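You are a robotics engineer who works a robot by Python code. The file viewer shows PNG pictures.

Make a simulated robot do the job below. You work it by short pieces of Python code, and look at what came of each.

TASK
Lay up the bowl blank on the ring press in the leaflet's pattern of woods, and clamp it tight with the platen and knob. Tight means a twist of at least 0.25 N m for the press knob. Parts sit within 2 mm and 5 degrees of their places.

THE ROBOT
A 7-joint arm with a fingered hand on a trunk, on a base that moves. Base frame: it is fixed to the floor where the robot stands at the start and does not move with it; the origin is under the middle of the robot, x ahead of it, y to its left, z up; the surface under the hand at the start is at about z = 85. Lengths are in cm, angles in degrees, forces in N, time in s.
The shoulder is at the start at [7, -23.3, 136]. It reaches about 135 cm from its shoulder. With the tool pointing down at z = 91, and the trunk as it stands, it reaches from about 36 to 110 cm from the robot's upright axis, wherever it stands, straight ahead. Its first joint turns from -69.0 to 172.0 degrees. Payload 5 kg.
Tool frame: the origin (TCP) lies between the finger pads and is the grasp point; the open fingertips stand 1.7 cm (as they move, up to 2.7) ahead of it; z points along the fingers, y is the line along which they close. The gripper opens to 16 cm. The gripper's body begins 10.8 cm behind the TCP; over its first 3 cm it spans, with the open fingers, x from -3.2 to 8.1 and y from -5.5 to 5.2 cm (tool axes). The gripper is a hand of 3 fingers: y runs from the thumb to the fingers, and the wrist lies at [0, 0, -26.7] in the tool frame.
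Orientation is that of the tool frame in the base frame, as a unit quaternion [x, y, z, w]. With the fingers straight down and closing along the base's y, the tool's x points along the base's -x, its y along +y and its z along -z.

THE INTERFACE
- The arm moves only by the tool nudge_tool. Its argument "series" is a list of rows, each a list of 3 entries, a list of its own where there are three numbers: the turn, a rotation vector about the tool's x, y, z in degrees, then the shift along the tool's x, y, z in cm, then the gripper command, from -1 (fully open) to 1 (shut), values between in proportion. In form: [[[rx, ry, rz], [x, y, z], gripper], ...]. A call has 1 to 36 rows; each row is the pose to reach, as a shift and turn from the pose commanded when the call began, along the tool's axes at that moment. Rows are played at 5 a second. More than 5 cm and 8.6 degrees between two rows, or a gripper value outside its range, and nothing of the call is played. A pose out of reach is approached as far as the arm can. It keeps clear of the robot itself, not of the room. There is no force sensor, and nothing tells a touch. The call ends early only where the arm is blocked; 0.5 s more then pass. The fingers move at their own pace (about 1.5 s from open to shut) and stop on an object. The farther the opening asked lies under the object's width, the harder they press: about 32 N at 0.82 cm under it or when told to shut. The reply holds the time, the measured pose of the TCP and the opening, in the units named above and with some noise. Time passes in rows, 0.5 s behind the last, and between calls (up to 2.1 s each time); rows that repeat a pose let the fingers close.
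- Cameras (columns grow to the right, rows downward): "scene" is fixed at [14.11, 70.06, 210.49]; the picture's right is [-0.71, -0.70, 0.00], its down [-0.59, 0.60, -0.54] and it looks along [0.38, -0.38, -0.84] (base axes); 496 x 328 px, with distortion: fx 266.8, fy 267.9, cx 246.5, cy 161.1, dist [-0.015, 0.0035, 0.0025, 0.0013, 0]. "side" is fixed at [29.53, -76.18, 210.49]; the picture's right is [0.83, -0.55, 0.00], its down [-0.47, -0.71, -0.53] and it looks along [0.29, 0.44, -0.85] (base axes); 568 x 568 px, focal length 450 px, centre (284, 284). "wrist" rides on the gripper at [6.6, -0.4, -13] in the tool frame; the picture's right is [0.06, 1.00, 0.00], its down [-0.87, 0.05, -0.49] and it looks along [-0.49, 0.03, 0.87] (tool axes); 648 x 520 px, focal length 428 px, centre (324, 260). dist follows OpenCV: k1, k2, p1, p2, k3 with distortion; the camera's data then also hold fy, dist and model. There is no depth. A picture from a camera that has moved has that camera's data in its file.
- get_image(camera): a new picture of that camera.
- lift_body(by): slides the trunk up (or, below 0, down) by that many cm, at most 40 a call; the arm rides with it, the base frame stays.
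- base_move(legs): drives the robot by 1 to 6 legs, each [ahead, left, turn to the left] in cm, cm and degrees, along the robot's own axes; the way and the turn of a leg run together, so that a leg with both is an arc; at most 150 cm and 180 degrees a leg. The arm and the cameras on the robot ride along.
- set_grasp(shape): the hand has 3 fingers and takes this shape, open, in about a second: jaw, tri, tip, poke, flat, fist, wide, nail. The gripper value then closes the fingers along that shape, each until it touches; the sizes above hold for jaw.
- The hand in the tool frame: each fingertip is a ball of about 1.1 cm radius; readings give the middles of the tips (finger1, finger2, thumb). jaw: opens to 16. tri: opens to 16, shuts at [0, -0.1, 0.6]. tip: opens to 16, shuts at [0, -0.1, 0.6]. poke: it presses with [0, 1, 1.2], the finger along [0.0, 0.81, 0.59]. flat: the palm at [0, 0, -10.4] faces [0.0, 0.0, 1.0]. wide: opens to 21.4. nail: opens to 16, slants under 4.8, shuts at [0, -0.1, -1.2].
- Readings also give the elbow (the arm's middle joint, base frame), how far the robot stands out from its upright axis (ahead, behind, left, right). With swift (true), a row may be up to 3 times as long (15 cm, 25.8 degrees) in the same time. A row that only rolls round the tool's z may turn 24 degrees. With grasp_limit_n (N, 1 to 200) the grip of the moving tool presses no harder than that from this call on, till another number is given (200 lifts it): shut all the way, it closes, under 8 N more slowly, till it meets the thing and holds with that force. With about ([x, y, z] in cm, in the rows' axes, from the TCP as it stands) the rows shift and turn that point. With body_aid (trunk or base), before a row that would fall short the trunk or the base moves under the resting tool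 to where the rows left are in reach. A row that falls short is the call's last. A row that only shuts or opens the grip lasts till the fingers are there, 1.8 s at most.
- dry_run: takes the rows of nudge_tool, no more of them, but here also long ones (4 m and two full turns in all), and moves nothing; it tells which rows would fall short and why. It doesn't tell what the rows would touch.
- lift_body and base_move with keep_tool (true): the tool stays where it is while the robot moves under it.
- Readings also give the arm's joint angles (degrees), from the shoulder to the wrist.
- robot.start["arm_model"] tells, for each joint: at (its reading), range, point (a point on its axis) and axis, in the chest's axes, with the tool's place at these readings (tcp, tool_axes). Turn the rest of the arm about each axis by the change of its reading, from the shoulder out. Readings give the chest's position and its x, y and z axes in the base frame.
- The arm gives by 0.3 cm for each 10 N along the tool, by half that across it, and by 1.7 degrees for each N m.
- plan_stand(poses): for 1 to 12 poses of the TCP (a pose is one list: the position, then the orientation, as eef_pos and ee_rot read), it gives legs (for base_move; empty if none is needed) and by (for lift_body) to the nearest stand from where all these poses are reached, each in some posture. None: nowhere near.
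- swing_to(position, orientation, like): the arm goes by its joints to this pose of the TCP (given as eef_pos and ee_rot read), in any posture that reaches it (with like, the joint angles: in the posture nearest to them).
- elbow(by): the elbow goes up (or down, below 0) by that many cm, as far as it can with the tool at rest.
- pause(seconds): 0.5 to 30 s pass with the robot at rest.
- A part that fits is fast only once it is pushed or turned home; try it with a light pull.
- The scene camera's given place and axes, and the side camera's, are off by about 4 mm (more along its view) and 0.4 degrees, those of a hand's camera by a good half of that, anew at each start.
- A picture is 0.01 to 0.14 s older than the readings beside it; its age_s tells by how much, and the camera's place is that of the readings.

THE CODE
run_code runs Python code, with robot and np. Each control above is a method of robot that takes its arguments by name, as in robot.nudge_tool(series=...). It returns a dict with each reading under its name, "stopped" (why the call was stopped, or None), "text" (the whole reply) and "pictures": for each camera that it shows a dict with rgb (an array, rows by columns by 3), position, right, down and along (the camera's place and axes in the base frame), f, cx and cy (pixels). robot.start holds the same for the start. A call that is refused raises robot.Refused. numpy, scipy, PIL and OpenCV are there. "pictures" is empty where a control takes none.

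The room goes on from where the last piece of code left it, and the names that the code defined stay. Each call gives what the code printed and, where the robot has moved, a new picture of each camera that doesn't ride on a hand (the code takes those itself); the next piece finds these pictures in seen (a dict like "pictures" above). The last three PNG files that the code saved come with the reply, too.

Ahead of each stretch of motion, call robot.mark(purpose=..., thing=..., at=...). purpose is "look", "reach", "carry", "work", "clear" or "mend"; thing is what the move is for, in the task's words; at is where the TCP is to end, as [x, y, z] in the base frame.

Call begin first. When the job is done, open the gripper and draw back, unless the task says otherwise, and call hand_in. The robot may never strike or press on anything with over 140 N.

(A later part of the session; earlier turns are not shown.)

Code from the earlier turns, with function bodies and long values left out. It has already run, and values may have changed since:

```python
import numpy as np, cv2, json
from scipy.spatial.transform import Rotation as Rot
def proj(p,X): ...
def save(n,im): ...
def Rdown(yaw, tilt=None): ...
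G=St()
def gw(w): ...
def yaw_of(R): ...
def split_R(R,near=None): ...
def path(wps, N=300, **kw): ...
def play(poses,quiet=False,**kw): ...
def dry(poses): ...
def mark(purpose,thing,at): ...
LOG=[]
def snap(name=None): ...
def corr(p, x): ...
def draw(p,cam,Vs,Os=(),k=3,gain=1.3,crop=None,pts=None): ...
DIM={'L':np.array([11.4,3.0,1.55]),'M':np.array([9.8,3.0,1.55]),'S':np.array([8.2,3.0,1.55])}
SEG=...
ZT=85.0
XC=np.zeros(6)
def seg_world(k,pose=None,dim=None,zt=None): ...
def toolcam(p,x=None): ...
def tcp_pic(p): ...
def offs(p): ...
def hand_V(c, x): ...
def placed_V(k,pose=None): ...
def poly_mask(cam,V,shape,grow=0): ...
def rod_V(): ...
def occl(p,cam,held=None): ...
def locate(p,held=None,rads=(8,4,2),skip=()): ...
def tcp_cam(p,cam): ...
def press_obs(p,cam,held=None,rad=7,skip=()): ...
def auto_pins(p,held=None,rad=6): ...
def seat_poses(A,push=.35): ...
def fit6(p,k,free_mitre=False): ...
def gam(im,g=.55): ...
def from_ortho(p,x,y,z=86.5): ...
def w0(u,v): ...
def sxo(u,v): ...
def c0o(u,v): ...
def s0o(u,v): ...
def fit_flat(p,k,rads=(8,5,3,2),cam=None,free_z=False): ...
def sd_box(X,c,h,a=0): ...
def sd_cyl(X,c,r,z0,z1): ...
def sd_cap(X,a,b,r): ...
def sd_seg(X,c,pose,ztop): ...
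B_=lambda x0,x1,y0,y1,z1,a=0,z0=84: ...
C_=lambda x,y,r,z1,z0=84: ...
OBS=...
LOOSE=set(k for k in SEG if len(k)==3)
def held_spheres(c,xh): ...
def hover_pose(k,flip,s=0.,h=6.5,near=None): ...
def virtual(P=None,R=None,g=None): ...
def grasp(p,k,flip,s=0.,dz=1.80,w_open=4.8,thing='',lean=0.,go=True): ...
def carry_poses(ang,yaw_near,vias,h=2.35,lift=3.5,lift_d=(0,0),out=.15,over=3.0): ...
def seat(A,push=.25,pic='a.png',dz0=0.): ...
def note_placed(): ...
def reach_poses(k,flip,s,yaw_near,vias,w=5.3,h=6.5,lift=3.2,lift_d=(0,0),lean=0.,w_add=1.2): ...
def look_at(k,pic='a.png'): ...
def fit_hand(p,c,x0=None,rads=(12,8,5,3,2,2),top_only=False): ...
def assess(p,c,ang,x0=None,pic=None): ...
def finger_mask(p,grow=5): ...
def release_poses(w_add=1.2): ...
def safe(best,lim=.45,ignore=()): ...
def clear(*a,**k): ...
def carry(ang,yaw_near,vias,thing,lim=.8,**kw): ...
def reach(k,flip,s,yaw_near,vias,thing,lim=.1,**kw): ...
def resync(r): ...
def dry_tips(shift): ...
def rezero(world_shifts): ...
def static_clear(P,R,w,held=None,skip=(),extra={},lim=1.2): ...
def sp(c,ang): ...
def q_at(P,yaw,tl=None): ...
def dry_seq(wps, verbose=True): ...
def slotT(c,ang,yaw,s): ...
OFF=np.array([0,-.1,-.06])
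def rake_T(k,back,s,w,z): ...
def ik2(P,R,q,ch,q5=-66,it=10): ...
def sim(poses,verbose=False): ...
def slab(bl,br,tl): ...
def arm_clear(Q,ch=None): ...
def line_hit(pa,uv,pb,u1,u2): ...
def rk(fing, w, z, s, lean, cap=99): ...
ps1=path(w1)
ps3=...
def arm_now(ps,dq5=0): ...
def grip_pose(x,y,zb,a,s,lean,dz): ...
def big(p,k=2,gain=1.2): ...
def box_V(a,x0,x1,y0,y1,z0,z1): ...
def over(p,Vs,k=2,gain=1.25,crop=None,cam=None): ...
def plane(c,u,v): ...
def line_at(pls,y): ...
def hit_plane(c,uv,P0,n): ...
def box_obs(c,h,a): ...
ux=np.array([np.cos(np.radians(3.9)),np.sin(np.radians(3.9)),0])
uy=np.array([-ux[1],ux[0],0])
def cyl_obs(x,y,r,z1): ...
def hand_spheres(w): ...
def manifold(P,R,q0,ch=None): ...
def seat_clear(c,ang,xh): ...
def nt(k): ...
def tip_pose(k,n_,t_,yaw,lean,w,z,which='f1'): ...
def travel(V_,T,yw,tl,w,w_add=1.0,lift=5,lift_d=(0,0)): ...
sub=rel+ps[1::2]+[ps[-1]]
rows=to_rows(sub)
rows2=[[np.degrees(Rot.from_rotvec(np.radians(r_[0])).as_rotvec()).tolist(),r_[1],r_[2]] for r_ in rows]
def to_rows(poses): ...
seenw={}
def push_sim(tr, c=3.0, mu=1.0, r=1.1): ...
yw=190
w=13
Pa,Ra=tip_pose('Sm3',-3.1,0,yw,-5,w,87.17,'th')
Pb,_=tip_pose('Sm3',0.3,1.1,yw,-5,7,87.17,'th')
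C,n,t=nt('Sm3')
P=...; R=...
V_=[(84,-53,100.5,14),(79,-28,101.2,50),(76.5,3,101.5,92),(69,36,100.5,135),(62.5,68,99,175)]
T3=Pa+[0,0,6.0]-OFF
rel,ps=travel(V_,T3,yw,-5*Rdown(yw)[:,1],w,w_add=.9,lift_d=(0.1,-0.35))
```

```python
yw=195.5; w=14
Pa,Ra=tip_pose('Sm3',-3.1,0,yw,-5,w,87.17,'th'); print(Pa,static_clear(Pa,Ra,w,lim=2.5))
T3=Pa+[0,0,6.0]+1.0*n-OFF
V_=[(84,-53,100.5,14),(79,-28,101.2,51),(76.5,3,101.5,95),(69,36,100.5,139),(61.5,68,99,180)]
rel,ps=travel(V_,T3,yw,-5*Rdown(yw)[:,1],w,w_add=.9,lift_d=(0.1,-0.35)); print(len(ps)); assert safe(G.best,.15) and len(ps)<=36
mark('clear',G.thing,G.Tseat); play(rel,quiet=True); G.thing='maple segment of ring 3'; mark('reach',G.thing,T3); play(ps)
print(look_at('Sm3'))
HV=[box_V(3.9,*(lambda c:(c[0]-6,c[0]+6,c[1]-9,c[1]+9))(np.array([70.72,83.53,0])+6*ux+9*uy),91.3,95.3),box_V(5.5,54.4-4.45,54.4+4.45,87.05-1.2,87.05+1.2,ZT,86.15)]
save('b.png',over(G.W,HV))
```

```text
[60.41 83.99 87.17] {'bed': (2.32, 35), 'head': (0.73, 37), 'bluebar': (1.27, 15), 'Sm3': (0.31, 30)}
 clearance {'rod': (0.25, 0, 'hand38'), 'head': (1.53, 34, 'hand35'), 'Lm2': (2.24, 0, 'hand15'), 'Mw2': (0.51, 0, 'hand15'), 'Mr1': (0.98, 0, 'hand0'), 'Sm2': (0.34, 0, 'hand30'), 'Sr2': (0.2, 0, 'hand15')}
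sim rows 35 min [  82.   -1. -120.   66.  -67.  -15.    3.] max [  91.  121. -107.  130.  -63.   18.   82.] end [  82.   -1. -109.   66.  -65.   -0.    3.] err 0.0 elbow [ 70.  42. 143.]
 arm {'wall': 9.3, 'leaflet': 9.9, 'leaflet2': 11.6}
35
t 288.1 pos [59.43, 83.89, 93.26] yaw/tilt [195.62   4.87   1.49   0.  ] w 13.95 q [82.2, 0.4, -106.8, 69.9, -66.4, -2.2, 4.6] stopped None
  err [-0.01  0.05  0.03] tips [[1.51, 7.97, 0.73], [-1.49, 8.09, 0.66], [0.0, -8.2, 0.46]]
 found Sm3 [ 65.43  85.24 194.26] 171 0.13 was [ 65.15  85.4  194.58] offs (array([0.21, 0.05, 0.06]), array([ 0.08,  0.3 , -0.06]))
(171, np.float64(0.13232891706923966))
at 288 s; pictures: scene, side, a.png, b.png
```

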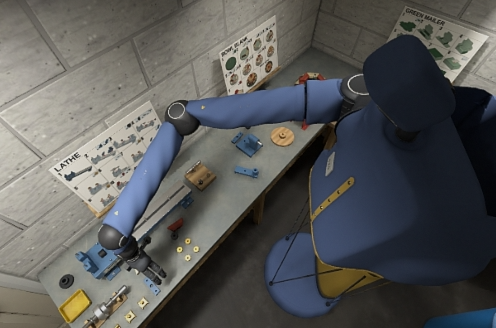

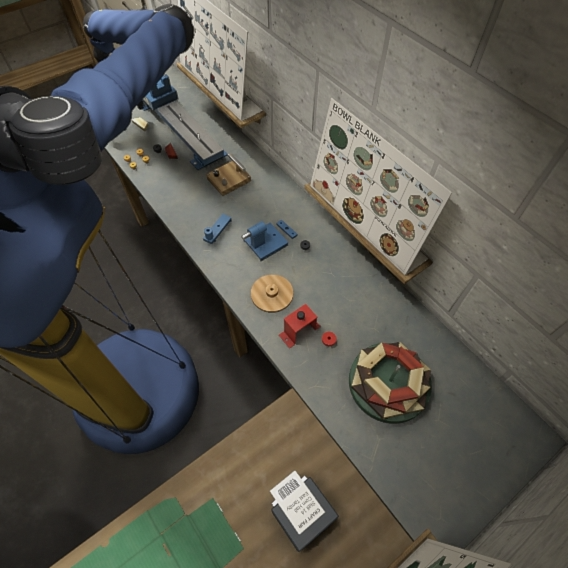

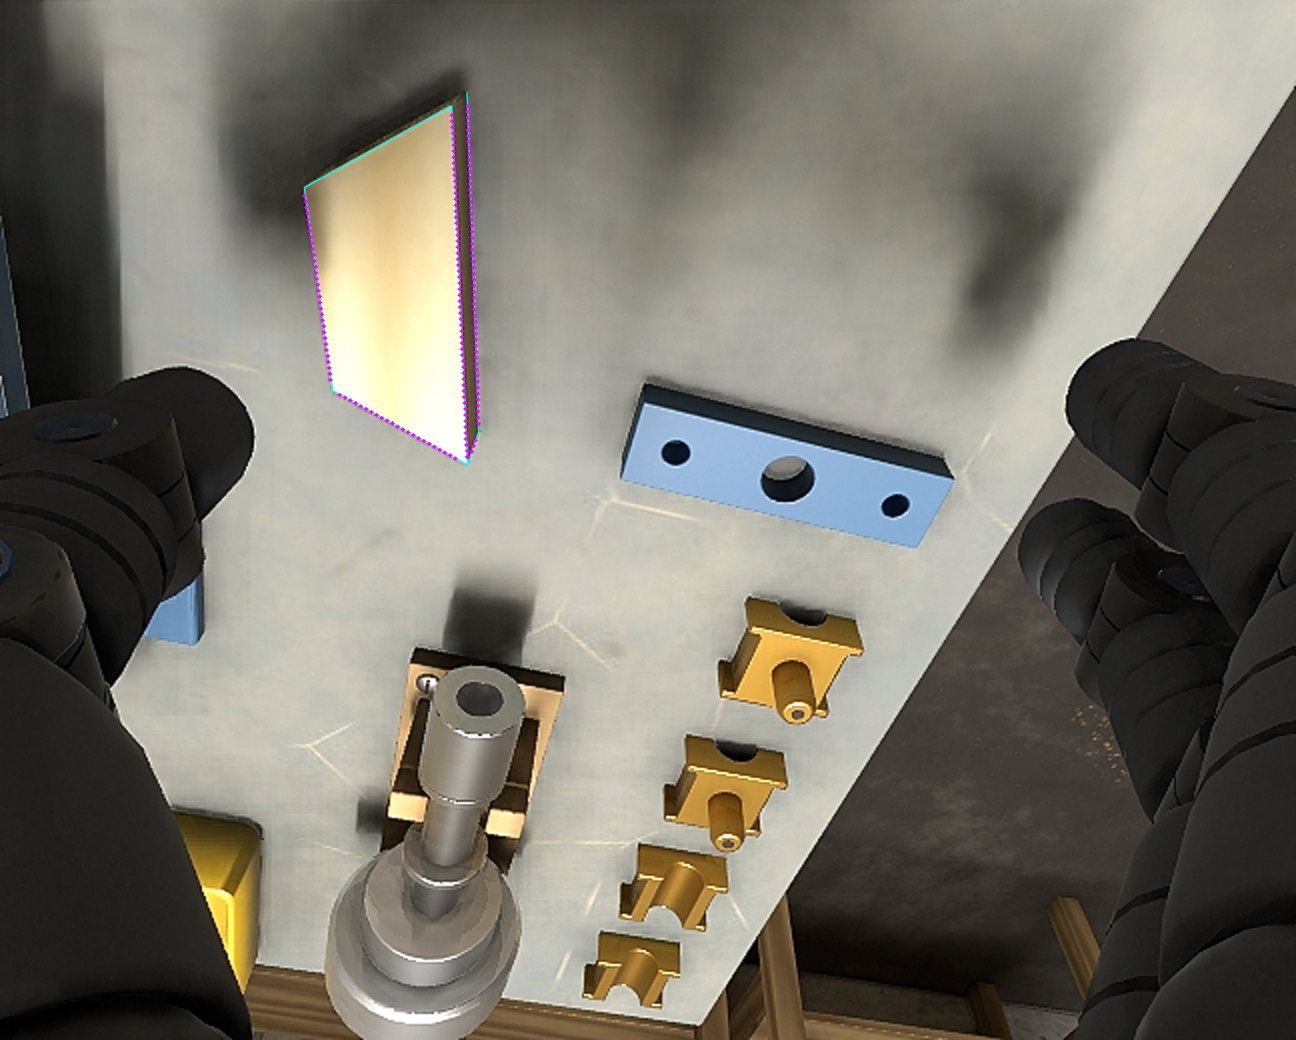

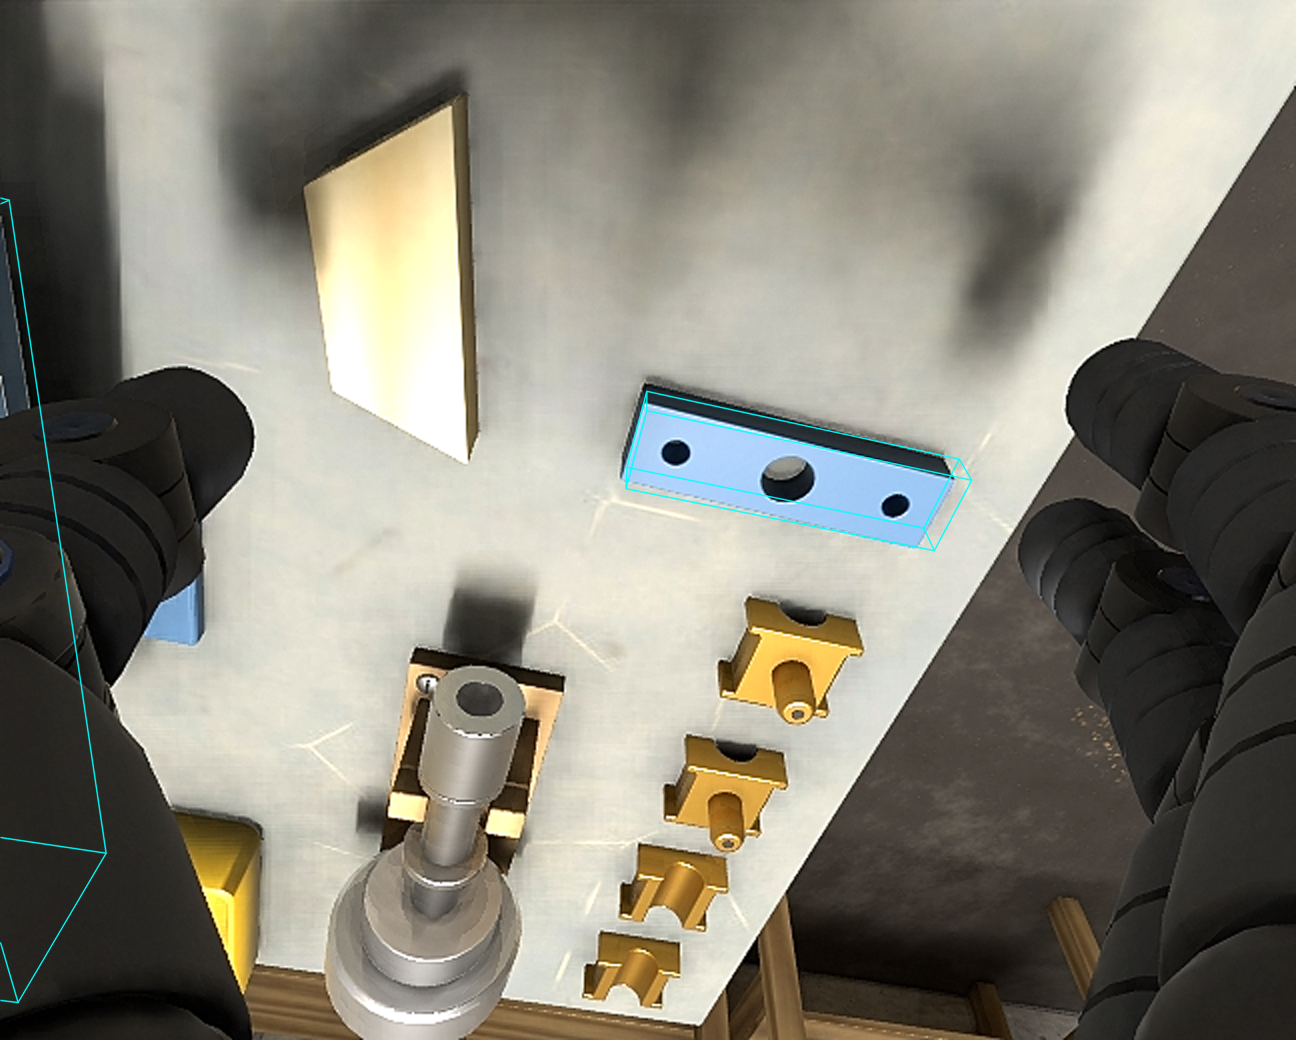

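```python
OBS['head']=box_obs(np.array([70.95,83.4,93.3])+6*ux+9*uy,(6,9,2.1),3.9); OBS['bluebar']=box_obs((54.65,86.88,85),(4.35,1.2,1.15),5.5)
def tip_pose(k,n_,t_,yaw,lean,w,z,which='f1'):
    C,n,t=nt(k); R0=Rdown(yaw); R=Rdown(yaw,lean*R0[:,1]); tip={'f1':np.array([1.5,w/2+1.0,.65]),'th':np.array([0,-w/2-1.05-.011*w,.5])}[which]
    P=C+n_*n+t_*t-R@tip; P[2]=z; return P,R
dP,dR=offs(G.W); dP[2]=0.03
Pa,Ra=tip_pose('Sm3',-3.1,0,195.5,-5,14,87.2,'th'); Pb,Rb=tip_pose('Sm3',0.35,1.1,190,-5,7,87.2,'th')
ps=path([(Pa+[0,0,2.6],195.5,-5*Rdown(195.5)[:,1],gw(14)),(Pa,195.5,-5*Rdown(195.5)[:,1],gw(14),1.5)])
for u in(.1,.28,.48,.68,.86,1.):
    yw=195.5-5.5*u**2; w=14-7*u; ps.append((*tip_pose('Sm3',-3.1+3.45*u,1.1*max(0,(u-.1)/.9),yw,-5,w,87.2,'th'),gw(w)))
ps.append(ps[-1])
clear(ps,skip=('Sm3',)); clear(ps[:-7]); b_=clear(ps,skip=('Sm3',)); assert min(v[0] for v in b_.values())>.4
ps=[(P-dP,R,g) for P,R,g in ps]; n1=len(ps)-7
mark('reach',G.thing,Pa); play(ps[:n1],quiet=True)
mark('work',G.thing,Pb); play(ps[n1:])
C,n,t=nt('Sm3'); SEG0=list(SEG['Sm3']); c=C+3*n+.75*t; SEG['Sm3']=[c[0],c[1],SEG0[2]-10]
G.W=snap('Sm3 nudged'); x,O,e=fit_flat(G.W,'Sm3',rads=(25,15,8,5,3,2)); print(x,len(O),e,offs(G.W)); 
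save('a.png',draw(G.W,corr(G.W,XC),[seg_world('Sm3',x[:3])],[O],k=2,gain=1.1))
```

```text
clearance {'head': (0.66, 2, 'hand35'), 'bluebar': (0.84, 10, 'hand15')}
 clearance {'head': (0.66, 2, 'hand35'), 'bluebar': (1.31, 4, 'hand15'), 'Sm3': (0.16, 4, 'hand30')}
 clearance {'head': (0.66, 2, 'hand35'), 'bluebar': (0.84, 10, 'hand15')}
t 291.9 pos [60.57, 83.32, 87.1] yaw/tilt [189.99   4.88   1.     0.  ] w 6.53 q [78.8, 0.0, -108.6, 66.2, -63.5, -3.7, 7.1] stopped None
  err [-0.03  0.12 -0.07] tips [[1.4, 4.09, 0.62], [-1.52, 4.16, 0.63], [0.09, -4.53, 0.52]]
[ 62.47  84.54 178.68  -0.  ] 190 0.49652258332755217 (array([ 0.15,  0.16, -0.15]), array([-0.08,  0.29, -0.01]))
at 292 s; pictures: scene, side, a.png
```

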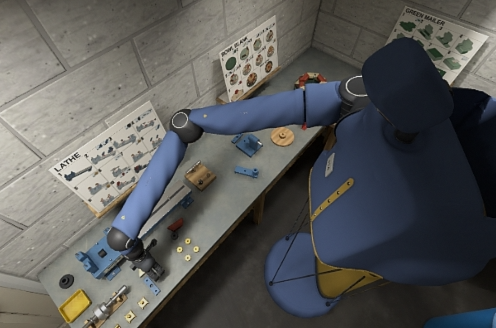

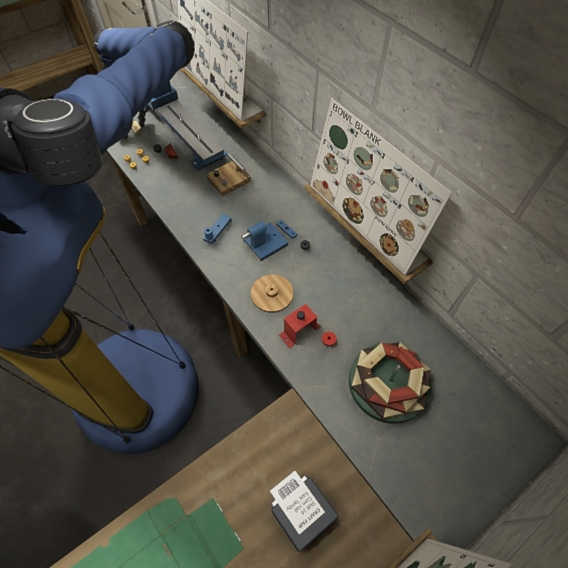

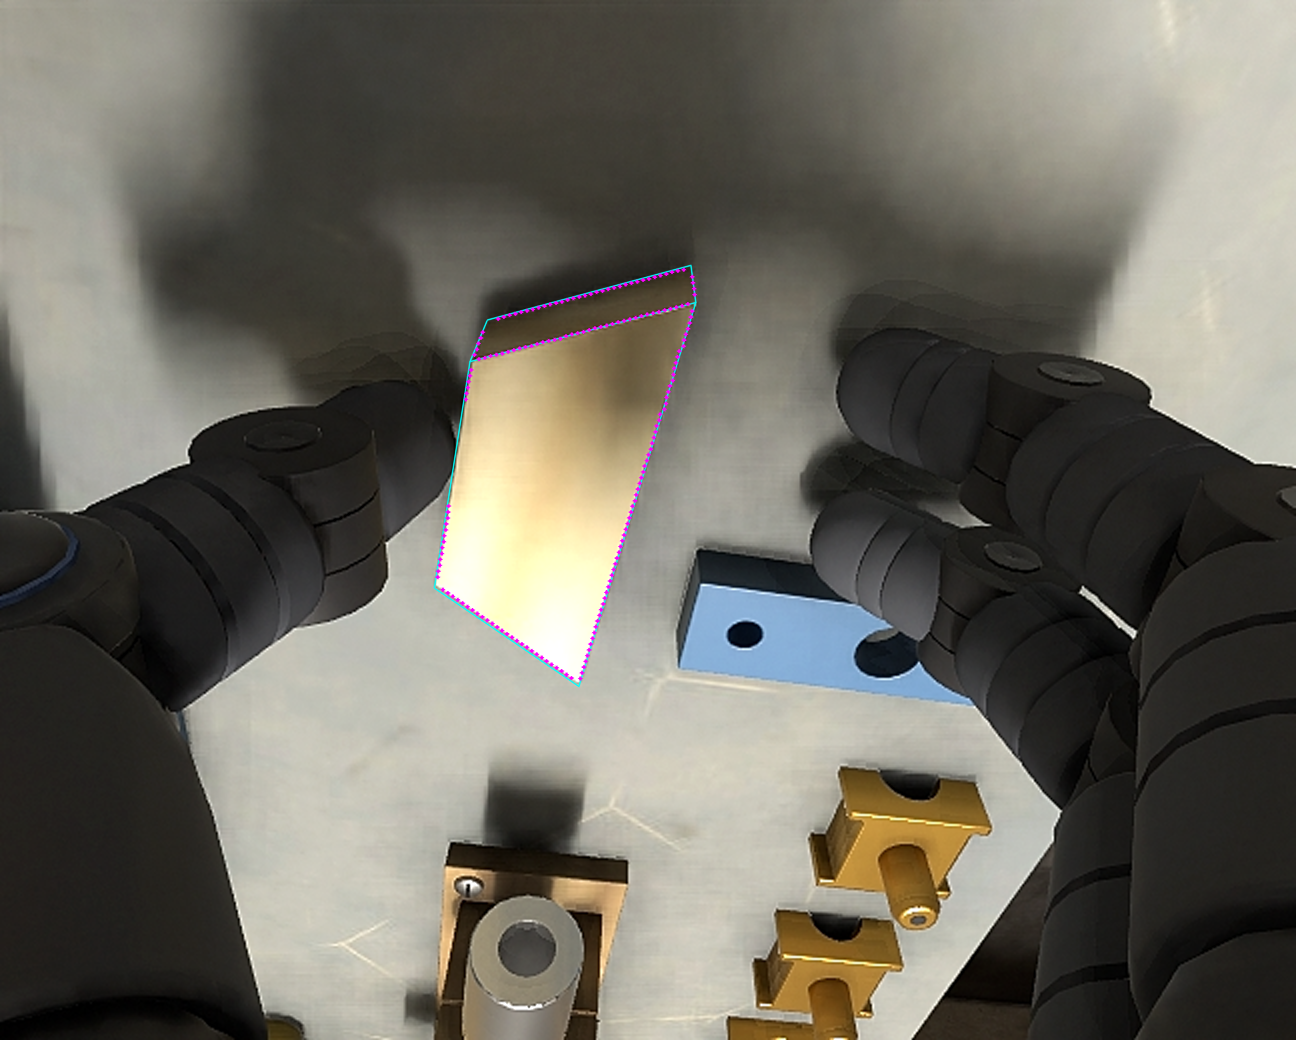

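```python
SEG['Sm3']=list(x[:3]); x,O,e=fit_flat(G.W,'Sm3',rads=(5,3,2),free_z=True); print(x,len(O),e,tcp_pic(G.W)[0]); SEG['Sm3']=list(x[:3])
def slide_poses(p,k,s,lean,delta,dz,zfix=0.,back=.35,w=4.5):
    x,y,a=SEG[k]; dP,dR=offs(p); a=G.yaw+(a-G.yaw+180)%360-180; yaw=a+delta; R0=Rdown(yaw); tl=lean*R0[:,1]; R=Rdown(yaw,tl)
    T=np.array([x,y,ZT+zfix+dz-.5])+s*R0[:,0]+.06*R0[:,1]-.5*R[:,2]
    y0,t0=split_R(G.R,G.yaw); w0=8*(1-G.g)
    with virtual(G.P+dP-[0,0,zfix]):
        Tm=T-[0,0,zfix]; M=(G.P+Tm)/2+back*R0[:,1]
        ps=path([(M,(y0+yaw)/2,(t0+tl)/2,gw((w0+w)/2),1.2),(Tm,yaw,tl,gw(w),1.2)]); clear(ps,lim=2)
    ps=[(P-dP+[0,0,zfix],R,g) for P,R,g in ps]
    return ps+[(ps[-1][0],ps[-1][1],gw(DIM[k[0]][1]-1.0))],T
ps,T=slide_poses(G.W,'Sm3',1.85,-5,-2,1.96,zfix=x[3]*.8,back=-.25); print(G.P,[(p[0].round(2).tolist(),round(yaw_of(p[1])),round(8*(1-p[2]),1)) for p in ps])
```

```text
[ 62.46  84.62 178.61  -0.17] 189 0.16244420297802575 [60.75 83.36 87.02]
 clearance {'head': (0.97, 3, 'hand40'), 'bluebar': (0.61, 5, 'hand15'), 'Sm3': (0.05, 0, 'hand30')}
[60.6  83.2  87.17] [([60.9, 83.11, 87.15], -172, np.float64(6.7)), ([61.23, 83.01, 87.13], -174, np.float64(6.3)), ([61.51, 82.91, 87.1], -176, np.float64(5.9)), ([61.73, 82.82, 87.08], -178, np.float64(5.5)), ([61.91, 82.72, 87.06], -180, np.float64(5.2)), ([62.06, 82.63, 87.03], 178, np.float64(4.8)), ([62.14, 82.57, 87.01], 177, np.float64(4.5)), ([62.14, 82.57, 87.01], 177, 2.2)]
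at 292 s; pictures: none, as the robot has not moved
```

```python
G.flip=False; mark('reach',G.thing,T); play(ps); LOOSE.discard('Sm3'); G.k='Sm3'
q=snap('Sm3 grasp'); xh,O,e,dw=fit_hand(q,'S',np.array([-1.88,0,.3,0,5,-1.]),rads=(16,10,5,3,2,2)); print(xh,len(O),e); G.xh=xh
P,Rt=tcp_pic(q); print(P,P+Rt@xh[:3]); print(seat_clear('S',240,xh))
save('a.png',draw(q,toolcam(q),[hand_V('S',xh)],[O],k=2,gain=1.1))
V_=[(62.3,75,96.5,170),(69,36,100.5,140),(77,3,101.5,113),(78,-28,101.3,86),(78.8,-43,100.3,73)]
ps,T=carry_poses(240,68.2,V_,lift=3.5,lift_d=(-0.1,-0.6),h=2.35,out=.12)
print(T,len(ps),[(p[0].round(1).tolist(),round(yaw_of(p[1]))) for p in ps]); print(G.best); arm_now(ps)
```

```text
t 294.6 pos [62.16, 82.52, 87.05] yaw/tilt [176.59   4.95   0.1    0.  ] w 3.08 q [77.4, 1.5, -106.0, 66.3, -65.2, -6.8, 18.6] stopped None
  err [ 0.02 -0.05  0.04] tips [[1.48, 2.33, 0.49], [-1.51, 2.41, 0.57], [-0.01, -2.44, 0.49]]
[-1.94  0.17  0.35  1.02  5.6  -0.19] 195 0.07660859232131623
[62.09 82.57 86.97] [62.05 84.53 86.79]
[{'rod': (0.57, 39), 'Mr1': (0.52, 15), 'Mm2': (0.16, 0)}, {'rod': (0.55, 38), 'Mr1': (0.52, 15), 'Mm2': (0.21, 0)}]
 clearance {'rod': (1.05, 33, 'hand37'), 'head': (1.95, 0, 'hand40'), 'bluebar': (1.07, 0, 'hand15'), 'Sr2': (0.81, 33, 'piece')}
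sim rows 34 min [  78.    1. -128.   66.  -74.  -17.   18.] max [ 106.  129. -105.  132.  -65.   -5.   66.] end [  96.  129. -115.   94.  -65.   -8.   27.] err 0.0 elbow [ 36. -52. 146.]
[ 78.9  -50.74  95.89] 34 [([62.1, 82.5, 88.1], 177), ([62.0, 82.0, 90.4], 177), ([62.1, 80.3, 93.1], 175), ([62.2, 76.7, 95.8], 172), ([62.5, 72.2, 97.1], 168), ([63.0, 67.6, 98.0], 164), ([63.7, 63.0, 98.6], 160), ([64.5, 58.3, 99.1], 157), ([65.4, 53.7, 99.5], 153), ([66.3, 49.1, 99.8], 150), ([67.2, 44.5, 100.1], 147), ([68.2, 39.9, 100.3], 143), ([69.2, 35.3, 100.5], 139), ([70.3, 30.7, 100.7], 136), ([71.6, 26.1, 100.9], 132), ([73.0, 21.6, 101.1], 128), ([74.3, 17.1, 101.3], 125), ([75.5, 12.6, 101.4], 121), ([76.4, 7.9, 101.5], 117), ([77.0, 3.2, 101.5], 113), ([77.2, -1.5, 101.5], 109), ([77.4, -6.2, 101.5], 105), ([77.5, -10.9, 101.5], 101), ([77.6, -15.6, 101.4], 97), ([77.7, -20.3, 101.4], 93), ([77.9, -25.1, 101.3], 89), ([78.1, -29.8, 101.3], 84), ([78.3, -34.5, 101.0], 80), ([78.6, -39.2, 100.7], 76), ([78.8, -43.9, 100.2], 72), ([79.0, -48.1, 99.7], 69), ([79.0, -50.5, 98.8], 68), ([78.9, -50.7, 96.9], 68), ([78.9, -50.7, 95.9], 68)]
{'rod': (1.05, 33, 'hand37'), 'head': (1.95, 0, 'hand40'), 'bluebar': (1.07, 0, 'hand15'), 'Sr2': (0.81, 33, 'piece')}
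 as is: end [ 101.  130. -114.   94.  -70.  -10.   25.] arm {'wall': 8.8, 'leaflet': 9.7, 'leaflet2': 10.3}
at 295 s; pictures: scene, side, a.png
```

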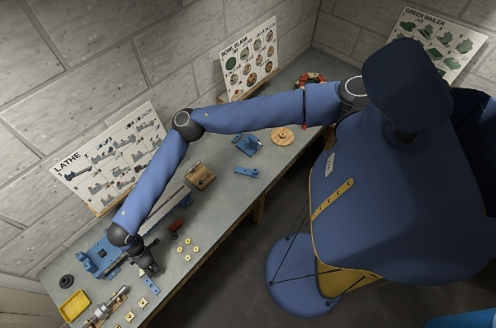

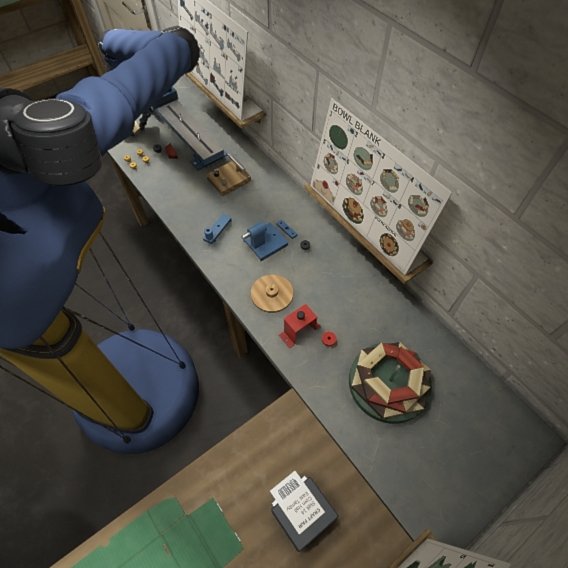

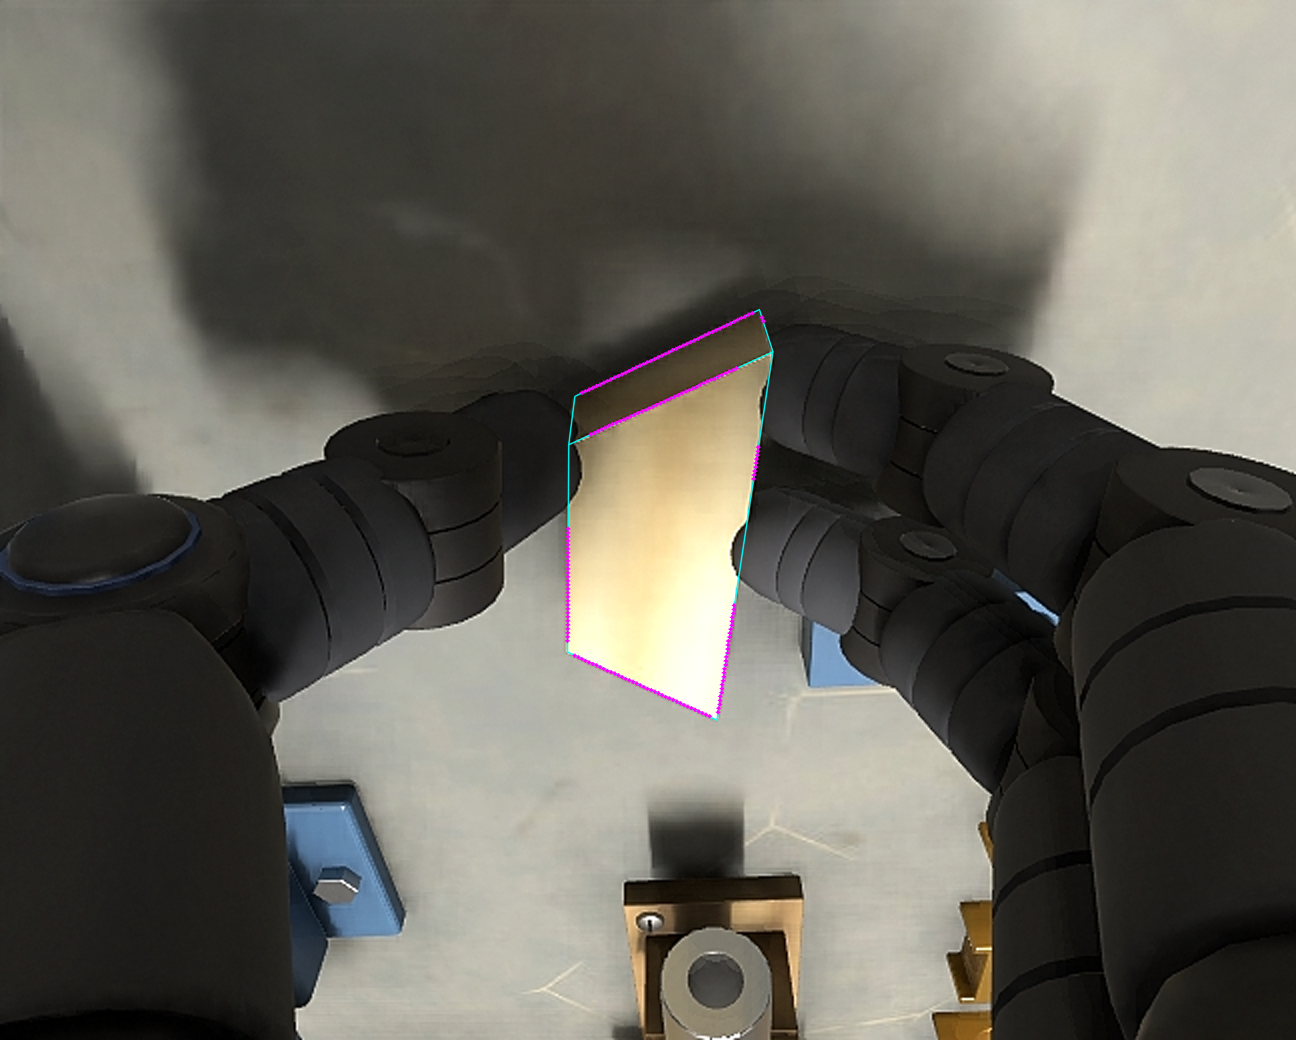

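```python
A=carry(240,68.2,V_,'maple segment of ring 3',lim=.45,lift=3.5,lift_d=(-0.1,-0.6),h=2.35,out=.12); print(A['ok'])
if A['ok']:
    A['xh'][3:5]=(A['xh'][3:5]+G.xh[3:5])/2
    seat(A,pic='b.png',push=.3); print(static_clear(G.B['P'],G.B['R'],2.95,lim=1))
```

```text
clearance {'rod': (1.05, 33, 'hand37'), 'head': (1.95, 0, 'hand40'), 'bluebar': (1.07, 0, 'hand15'), 'Sr2': (0.81, 33, 'piece')}
sim rows 34 min [  78.    1. -128.   66.  -74.  -17.   18.] max [ 106.  129. -105.  132.  -65.   -5.   66.] end [  96.  129. -115.   94.  -65.   -8.   27.] err 0.0 elbow [ 36. -52. 146.]
t 302.5 pos [78.84, -50.74, 95.96] yaw/tilt [67.83 -1.76 -5.38 -0.  ] w 3.05 q [90.6, 127.6, -113.8, 96.4, -61.6, -5.7, 29.9] stopped None
  err [-0.06  0.    0.07] tips [[1.48, 2.33, 0.49], [-1.51, 2.41, 0.57], [-0.01, -2.44, 0.49]]
 in hand [-1.97  0.13  0.3   0.42  6.31 -0.36] 195 0.11 []
 locate: shift [-0.16 -0.01 -0.03] turn [-0.2   0.17  0.03] pegs [[0.1, -0.1]] rim 0 edges {'Lm2': (2, 0.83), 'Lw3': (17, 0.16), 'Mw2': (7, 0.47), 'Mr1': (6, 1.35), 'Mm2': (25, 0.22), 'Mw1': (20, 0.6), 'Sr1': (15, 1.62), 'Sm1': (94, 0.46), 'Sm2': (13, 1.88), 'Sr2': (35, 0.73)}
 piece - seat (along, outward, up) [-0.06  0.14  2.33] turn [0.53 0.69 0.05] tcp-cmd [-0.06 -0.01 -0.14]
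True
t 304.1 pos [78.96, -50.78, 93.5] yaw/tilt [67.94 -1.82 -5.72 -0.  ] w 3.02 q [91.6, 126.8, -117.2, 95.1, -58.6, -6.2, 29.3] stopped None
  err [0.06 0.11 0.25] tips [[1.48, 2.33, 0.49], [-1.46, 2.46, 0.5], [-0.01, -2.44, 0.49]]
 in hand [-1.93  0.11  0.2   0.19  6.63 -0.49] 146 0.08 []
 locate: shift [-0.12 -0.19 -0.  ] turn [-0.07  0.12  0.22] pegs [[-0.1, -0.3]] rim 0 edges {'Lm2': (7, 1.64), 'Lw3': (16, 0.51), 'Mw2': (5, 1.54), 'Mr1': (7, 0.35), 'Mm2': (22, 0.31), 'Mw1': (24, 0.19), 'Sr1': (4, 3.13), 'Sm1': (93, 0.31), 'Sm2': (2, 3.18), 'Sr2': (63, 0.39)}
 piece - seat (along, outward, up) [-0.02  0.08  0.05] turn [0.89 0.64 0.42] tcp-cmd [0.   0.06 0.11]
{'rod': (0.61, 39), 'Mr1': (0.42, 15), 'Mm2': (0.04, 0)}
at 304 s; pictures: scene, side, a.png, b.png
```

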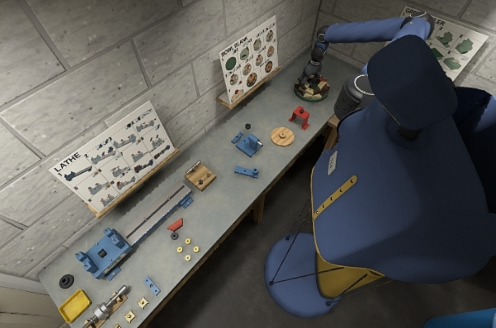

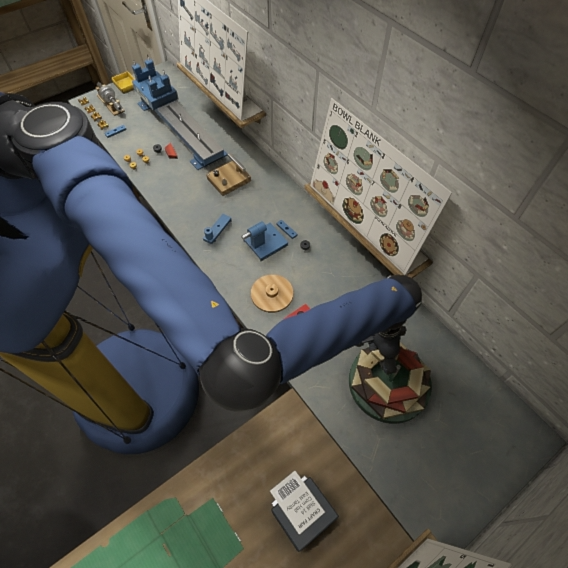

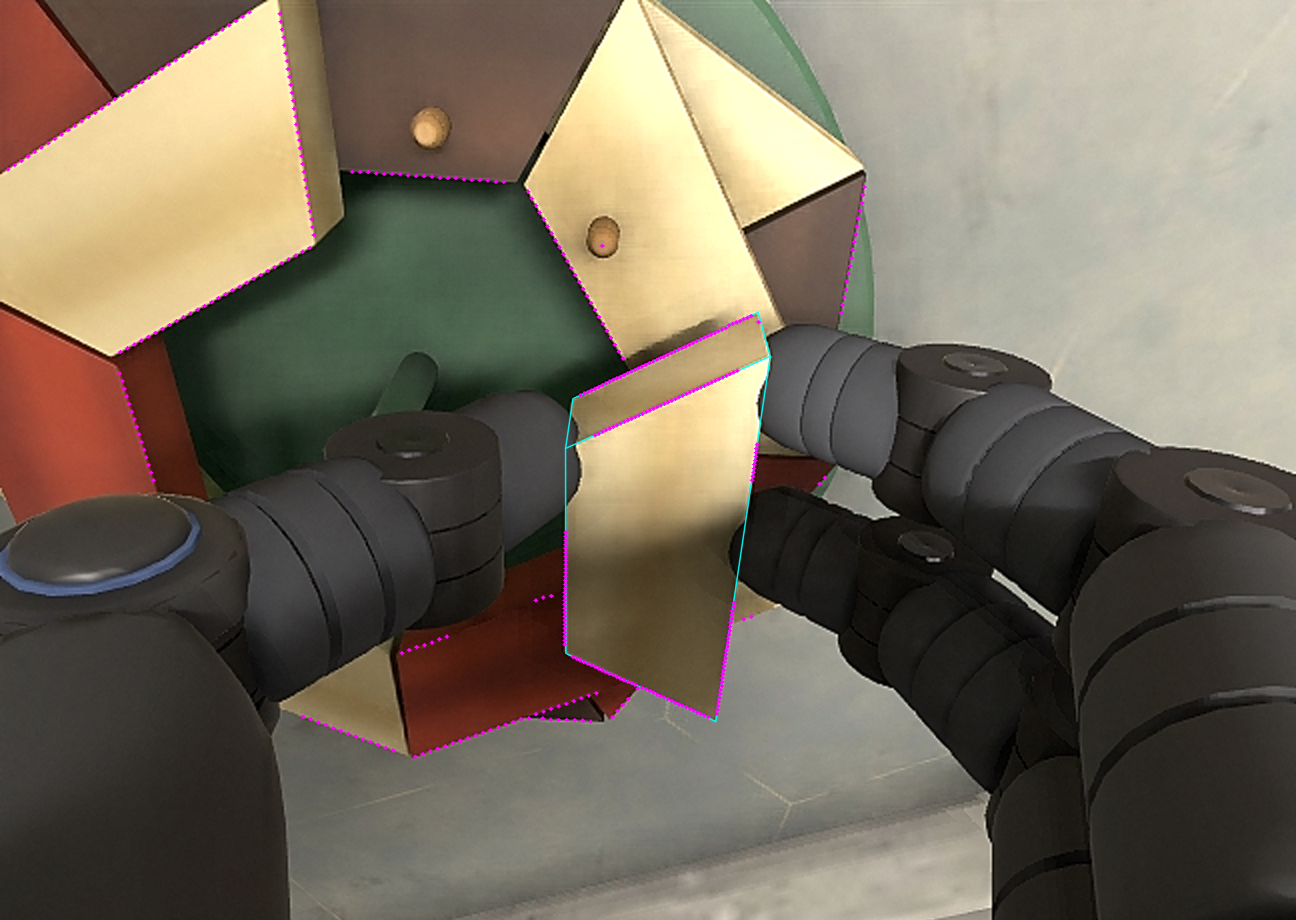

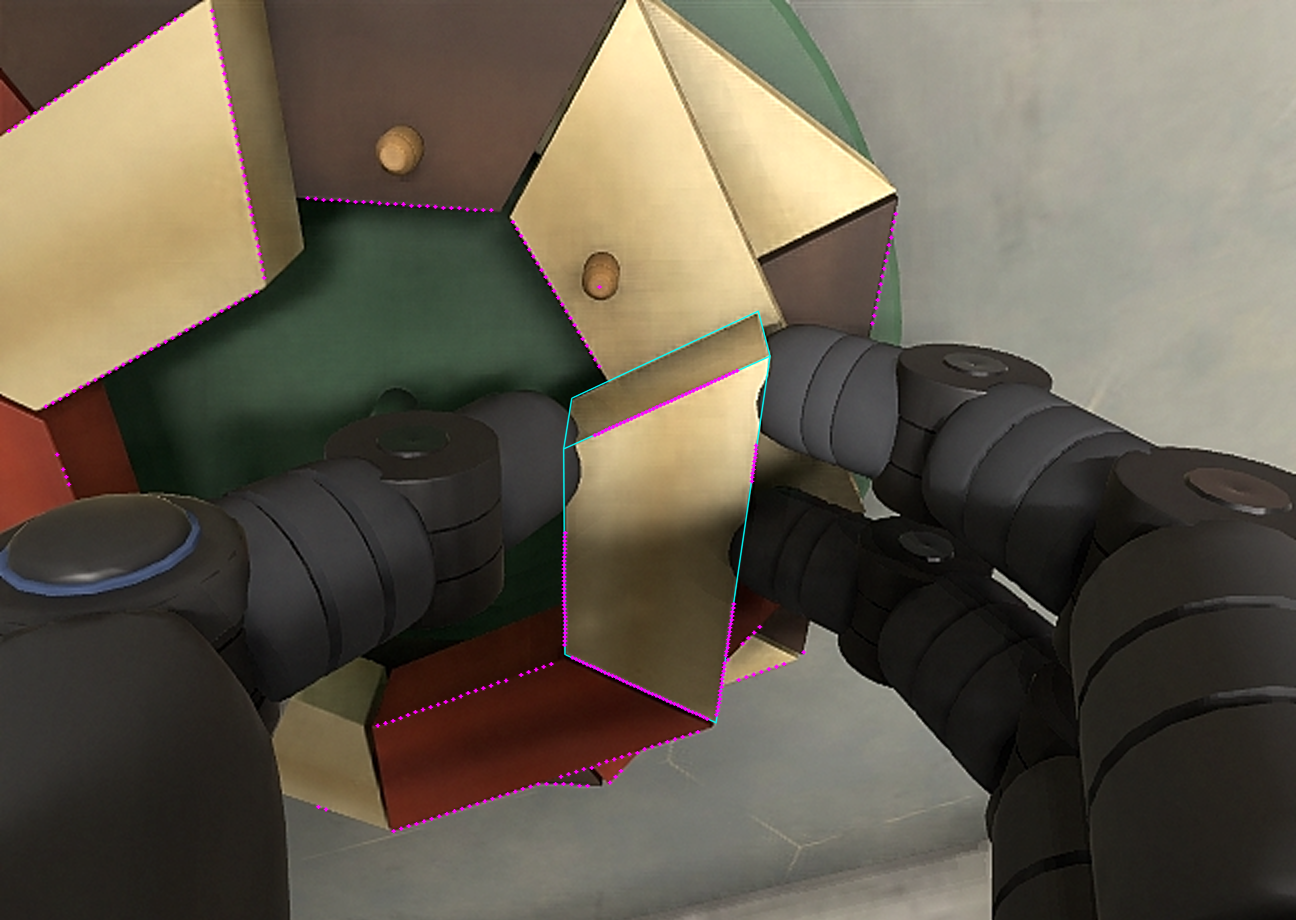

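```python
note_placed()
for s,th,yw_,z in((1.55,7,0,.4),(1.5,7,0,.4),(1.55,7,-2,.4),(1.45,7,2,.4),(1.55,6,0,.38)):
    print(s,th,yw_,seat_clear('S',300,np.array([s,.08,z,.7,-th,yw_])))
yw=333; w=6.5; LN=7
Pa,Ra=tip_pose('Sr3',3.0,-3.0,yw,LN,w,87.2); Pb,_=tip_pose('Sr3',0.85,-4.0,yw,LN,w,87.2)
print(Pa,static_clear(Pa,Ra,w,lim=2.5)); print(Pb,static_clear(Pb,Ra,w,lim=2.5,skip=('Sr3',)))
C,n,t=nt('Sr3')
for dc,da in(((-.88,-.48),-16.5),((-.53,-.27),-22),((-.4,-.2),-26)):
    c=C+dc[0]*n+dc[1]*t; a=SEG['Sr3'][2]+da; P,R=grip_pose(c[0],c[1],ZT,a+2.5,-1.5,LN,2.0); print(da,P,static_clear(P,R,4.6,lim=2.5,skip=('Sr3',)))
V_=[(78.6,-45,100.3,82),(78,-28,101.2,122),(76.5,3,101.5,195),(69,36,100,275),(65.5,54,97.5,322)]
T3=Pa+[0,0,6.2]-OFF
rel,ps=travel(V_,T3,yw,LN*Rdown(yw)[:,1],w,w_add=1.0,lift_d=(-0.2,0.3))
print(len(ps),[(p[0].round(1).tolist(),round(yaw_of(p[1]))) for p in ps]); arm_now(ps)
dry(rel+ps[1::2]+[ps[-1],(Pa,Ra,.2),(Pb,Ra,.2)])
```

```text
1.55 7 0 [{'rod': (0.33, 39), 'Mm2': (0.15, 15), 'Mw1': (0.52, 0), 'Sm3': (0.07, 30)}, {'rod': (0.29, 38), 'Mm2': (0.17, 15), 'Mw1': (0.52, 0), 'Sm3': (0.36, 30)}]
1.5 7 0 [{'rod': (0.28, 39), 'Mm2': (0.16, 15), 'Mw1': (0.53, 0), 'Sm3': (0.12, 30)}, {'rod': (0.24, 38), 'Mm2': (0.17, 15), 'Mw1': (0.53, 0), 'Sm3': (0.41, 30)}]
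1.55 7 -2 [{'rod': (0.13, 39), 'Mm2': (0.15, 15), 'Mw1': (0.53, 0), 'Sm3': (0.18, 30)}, {'rod': (0.09, 38), 'Mm2': (0.15, 15), 'Mw1': (0.53, 0), 'Sm3': (0.48, 30)}]
1.45 7 2 [{'rod': (0.43, 39), 'Mm2': (0.17, 15), 'Mw1': (0.54, 0), 'Sm3': (0.06, 30)}, {'rod': (0.39, 38), 'Mm2': (0.18, 15), 'Mw1': (0.54, 0), 'Sm3': (0.33, 30)}]
1.55 6 0 [{'rod': (0.24, 39), 'Mm2': (0.18, 15), 'Mw1': (0.5, 0), 'Sm3': (0.07, 30)}, {'rod': (0.21, 38), 'Mm2': (0.2, 15), 'Mw1': (0.5, 0), 'Sm3': (0.36, 30)}]
[65.94 60.44 87.2 ] {'bed': (0.96, 8), 'bedfoot': (1.69, 19), 'bknob': (2.47, 30), 'nuts': (1.71, 33), 'Sr3': (0.27, 0)}
[63.68 59.73 87.2 ] {'nuts': (0.6, 32)}
-16.5 [66.41 61.44 87.04] {'bed': (0.61, 9), 'bknob': (1.82, 30)}
-22 [66.64 61.66 87.04] {'bed': (0.55, 9), 'bknob': (1.22, 31)}
-26 [66.68 61.76 87.04] {'bed': (0.66, 9), 'bknob': (0.87, 32)}
 clearance {'rod': (0.57, 0, 'hand38'), 'Lw3': (2.06, 0, 'hand0'), 'Lm3': (2.4, 0, 'hand0'), 'Mr1': (0.65, 0, 'hand15'), 'Mm2': (0.35, 0, 'hand0'), 'Sm1': (2.42, 0, 'hand33'), 'Sm3': (0.26, 0, 'hand15')}
sim rows 37 min [  77.   24. -118.   94.  -73.  -20. -127.] max [ 96. 129. -99. 133. -64.  -7.  29.] end [  84.   24. -110.  101.  -65.  -15. -127.] err 0.0 elbow [ 83.  22. 144.]
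 arm {'wall': 9.2, 'leaflet': 11.6, 'leaflet2': 10.0}
37 [([78.9, -50.9, 94.3], 68), ([78.8, -50.8, 96.7], 68), ([78.7, -50.0, 98.9], 69), ([78.6, -47.3, 99.9], 76), ([78.6, -44.1, 100.4], 84), ([78.5, -40.6, 100.7], 92), ([78.4, -37.1, 100.9], 101), ([78.2, -33.6, 101.1], 109), ([78.1, -30.1, 101.2], 117), ([77.9, -26.6, 101.2], 125), ([77.8, -23.1, 101.3], 133), ([77.7, -19.6, 101.3], 142), ([77.5, -16.1, 101.4], 150), ([77.4, -12.6, 101.4], 158), ([77.2, -9.1, 101.4], 166), ([77.1, -5.6, 101.5], 175), ([76.9, -2.1, 101.5], -177), ([76.6, 1.3, 101.5], -169), ([76.3, 4.8, 101.5], -161), ([75.9, 8.2, 101.5], -153), ([75.2, 11.6, 101.4], -144), ([74.4, 15.1, 101.2], -136), ([73.6, 18.5, 101.1], -128), ([72.6, 21.9, 100.9], -120), ([71.7, 25.3, 100.7], -111), ([70.8, 28.6, 100.5], -103), ([69.9, 32.0, 100.3], -95), ([69.2, 35.2, 100.1], -87), ([68.5, 38.4, 99.8], -79), ([67.7, 41.4, 99.6], -70), ([67.0, 44.3, 99.2], -62), ([66.3, 47.3, 98.8], -54), ([65.8, 50.5, 98.3], -46), ([65.5, 54.2, 97.4], -38), ([65.6, 57.8, 95.6], -31), ([65.8, 59.8, 94.1], -28), ([65.9, 60.5, 93.5], -27)]
 as is: end [  74.   26.  -95.  100.  -76.  -21. -131.] arm {'wall': 10.0, 'leaflet': 5.5, 'leaflet2': 10.6}
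22 every row is in reach
fingertips at the last pose, as now bent (base frame): [[66.5, 60.0, 86.9], [65.1, 57.3, 86.5], [61.5, 60.8, 86.8]]
at 304 s; pictures: scene, side
```

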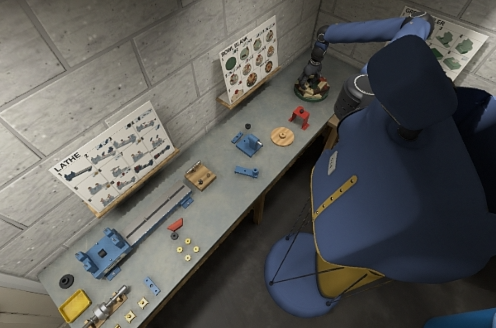

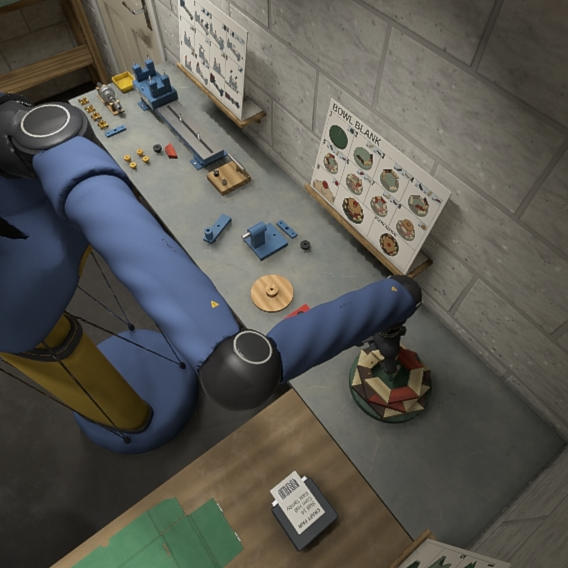

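```python
with virtual(*ps[0]):
    rr=np.array([r_[0] for r_ in to_rows(ps[1:])]); print(np.linalg.norm(np.diff(rr,axis=0),axis=1).max())
mark('clear',G.thing,G.Tseat); play(rel+ps[:1],quiet=True); G.thing='red segment of ring 3'; mark('reach',G.thing,T3); play(ps[1:])
print(look_at('Sr3'))
BedV=[box_V(3.9,*(lambda c:(c[0]-4.45,c[0]+4.45,c[1]-7,c[1]+7))(np.array([73.95,62,0])+4.45*ux-2*uy),88.1,91.1)]
im=over(G.W,BedV); cw=corr(G.W,XC)
for (x_,y_,r_,z_) in((64.35,67.22,1.62,87.2),(57.92,64.35,1.27,87)):
    for u in proj(cw,np.array([[x_+r_*np.cos(t_),y_+r_*np.sin(t_),z_] for t_ in np.linspace(0,6.28,40)])): cv2.circle(im,(int(u[0]*2),int(u[1]*2)),1,(0,255,255),-1)
save('b.png',im)
```

```text
8.50095163385143
t 314.1 pos [65.77, 60.42, 93.38] yaw/tilt [332.54   5.98  -3.21   0.  ] w 6.44 q [84.8, 23.6, -111.0, 102.8, -64.5, -15.5, -125.3] stopped None
  err [-0.17 -0.12 -0.08] tips [[1.5, 4.35, 0.57], [-1.52, 4.36, 0.57], [0.03, -4.44, 0.52]]
 found Sr3 [68.18 63.26 -7.66] 149 0.11 was [67.86 63.28 -7.53] offs (array([ 0.01, -0.03, -0.13]), array([-0.32,  0.08, -0.42]))
(149, np.float64(0.10511598714696224))
at 314 s; pictures: scene, side, a.png, b.png
```

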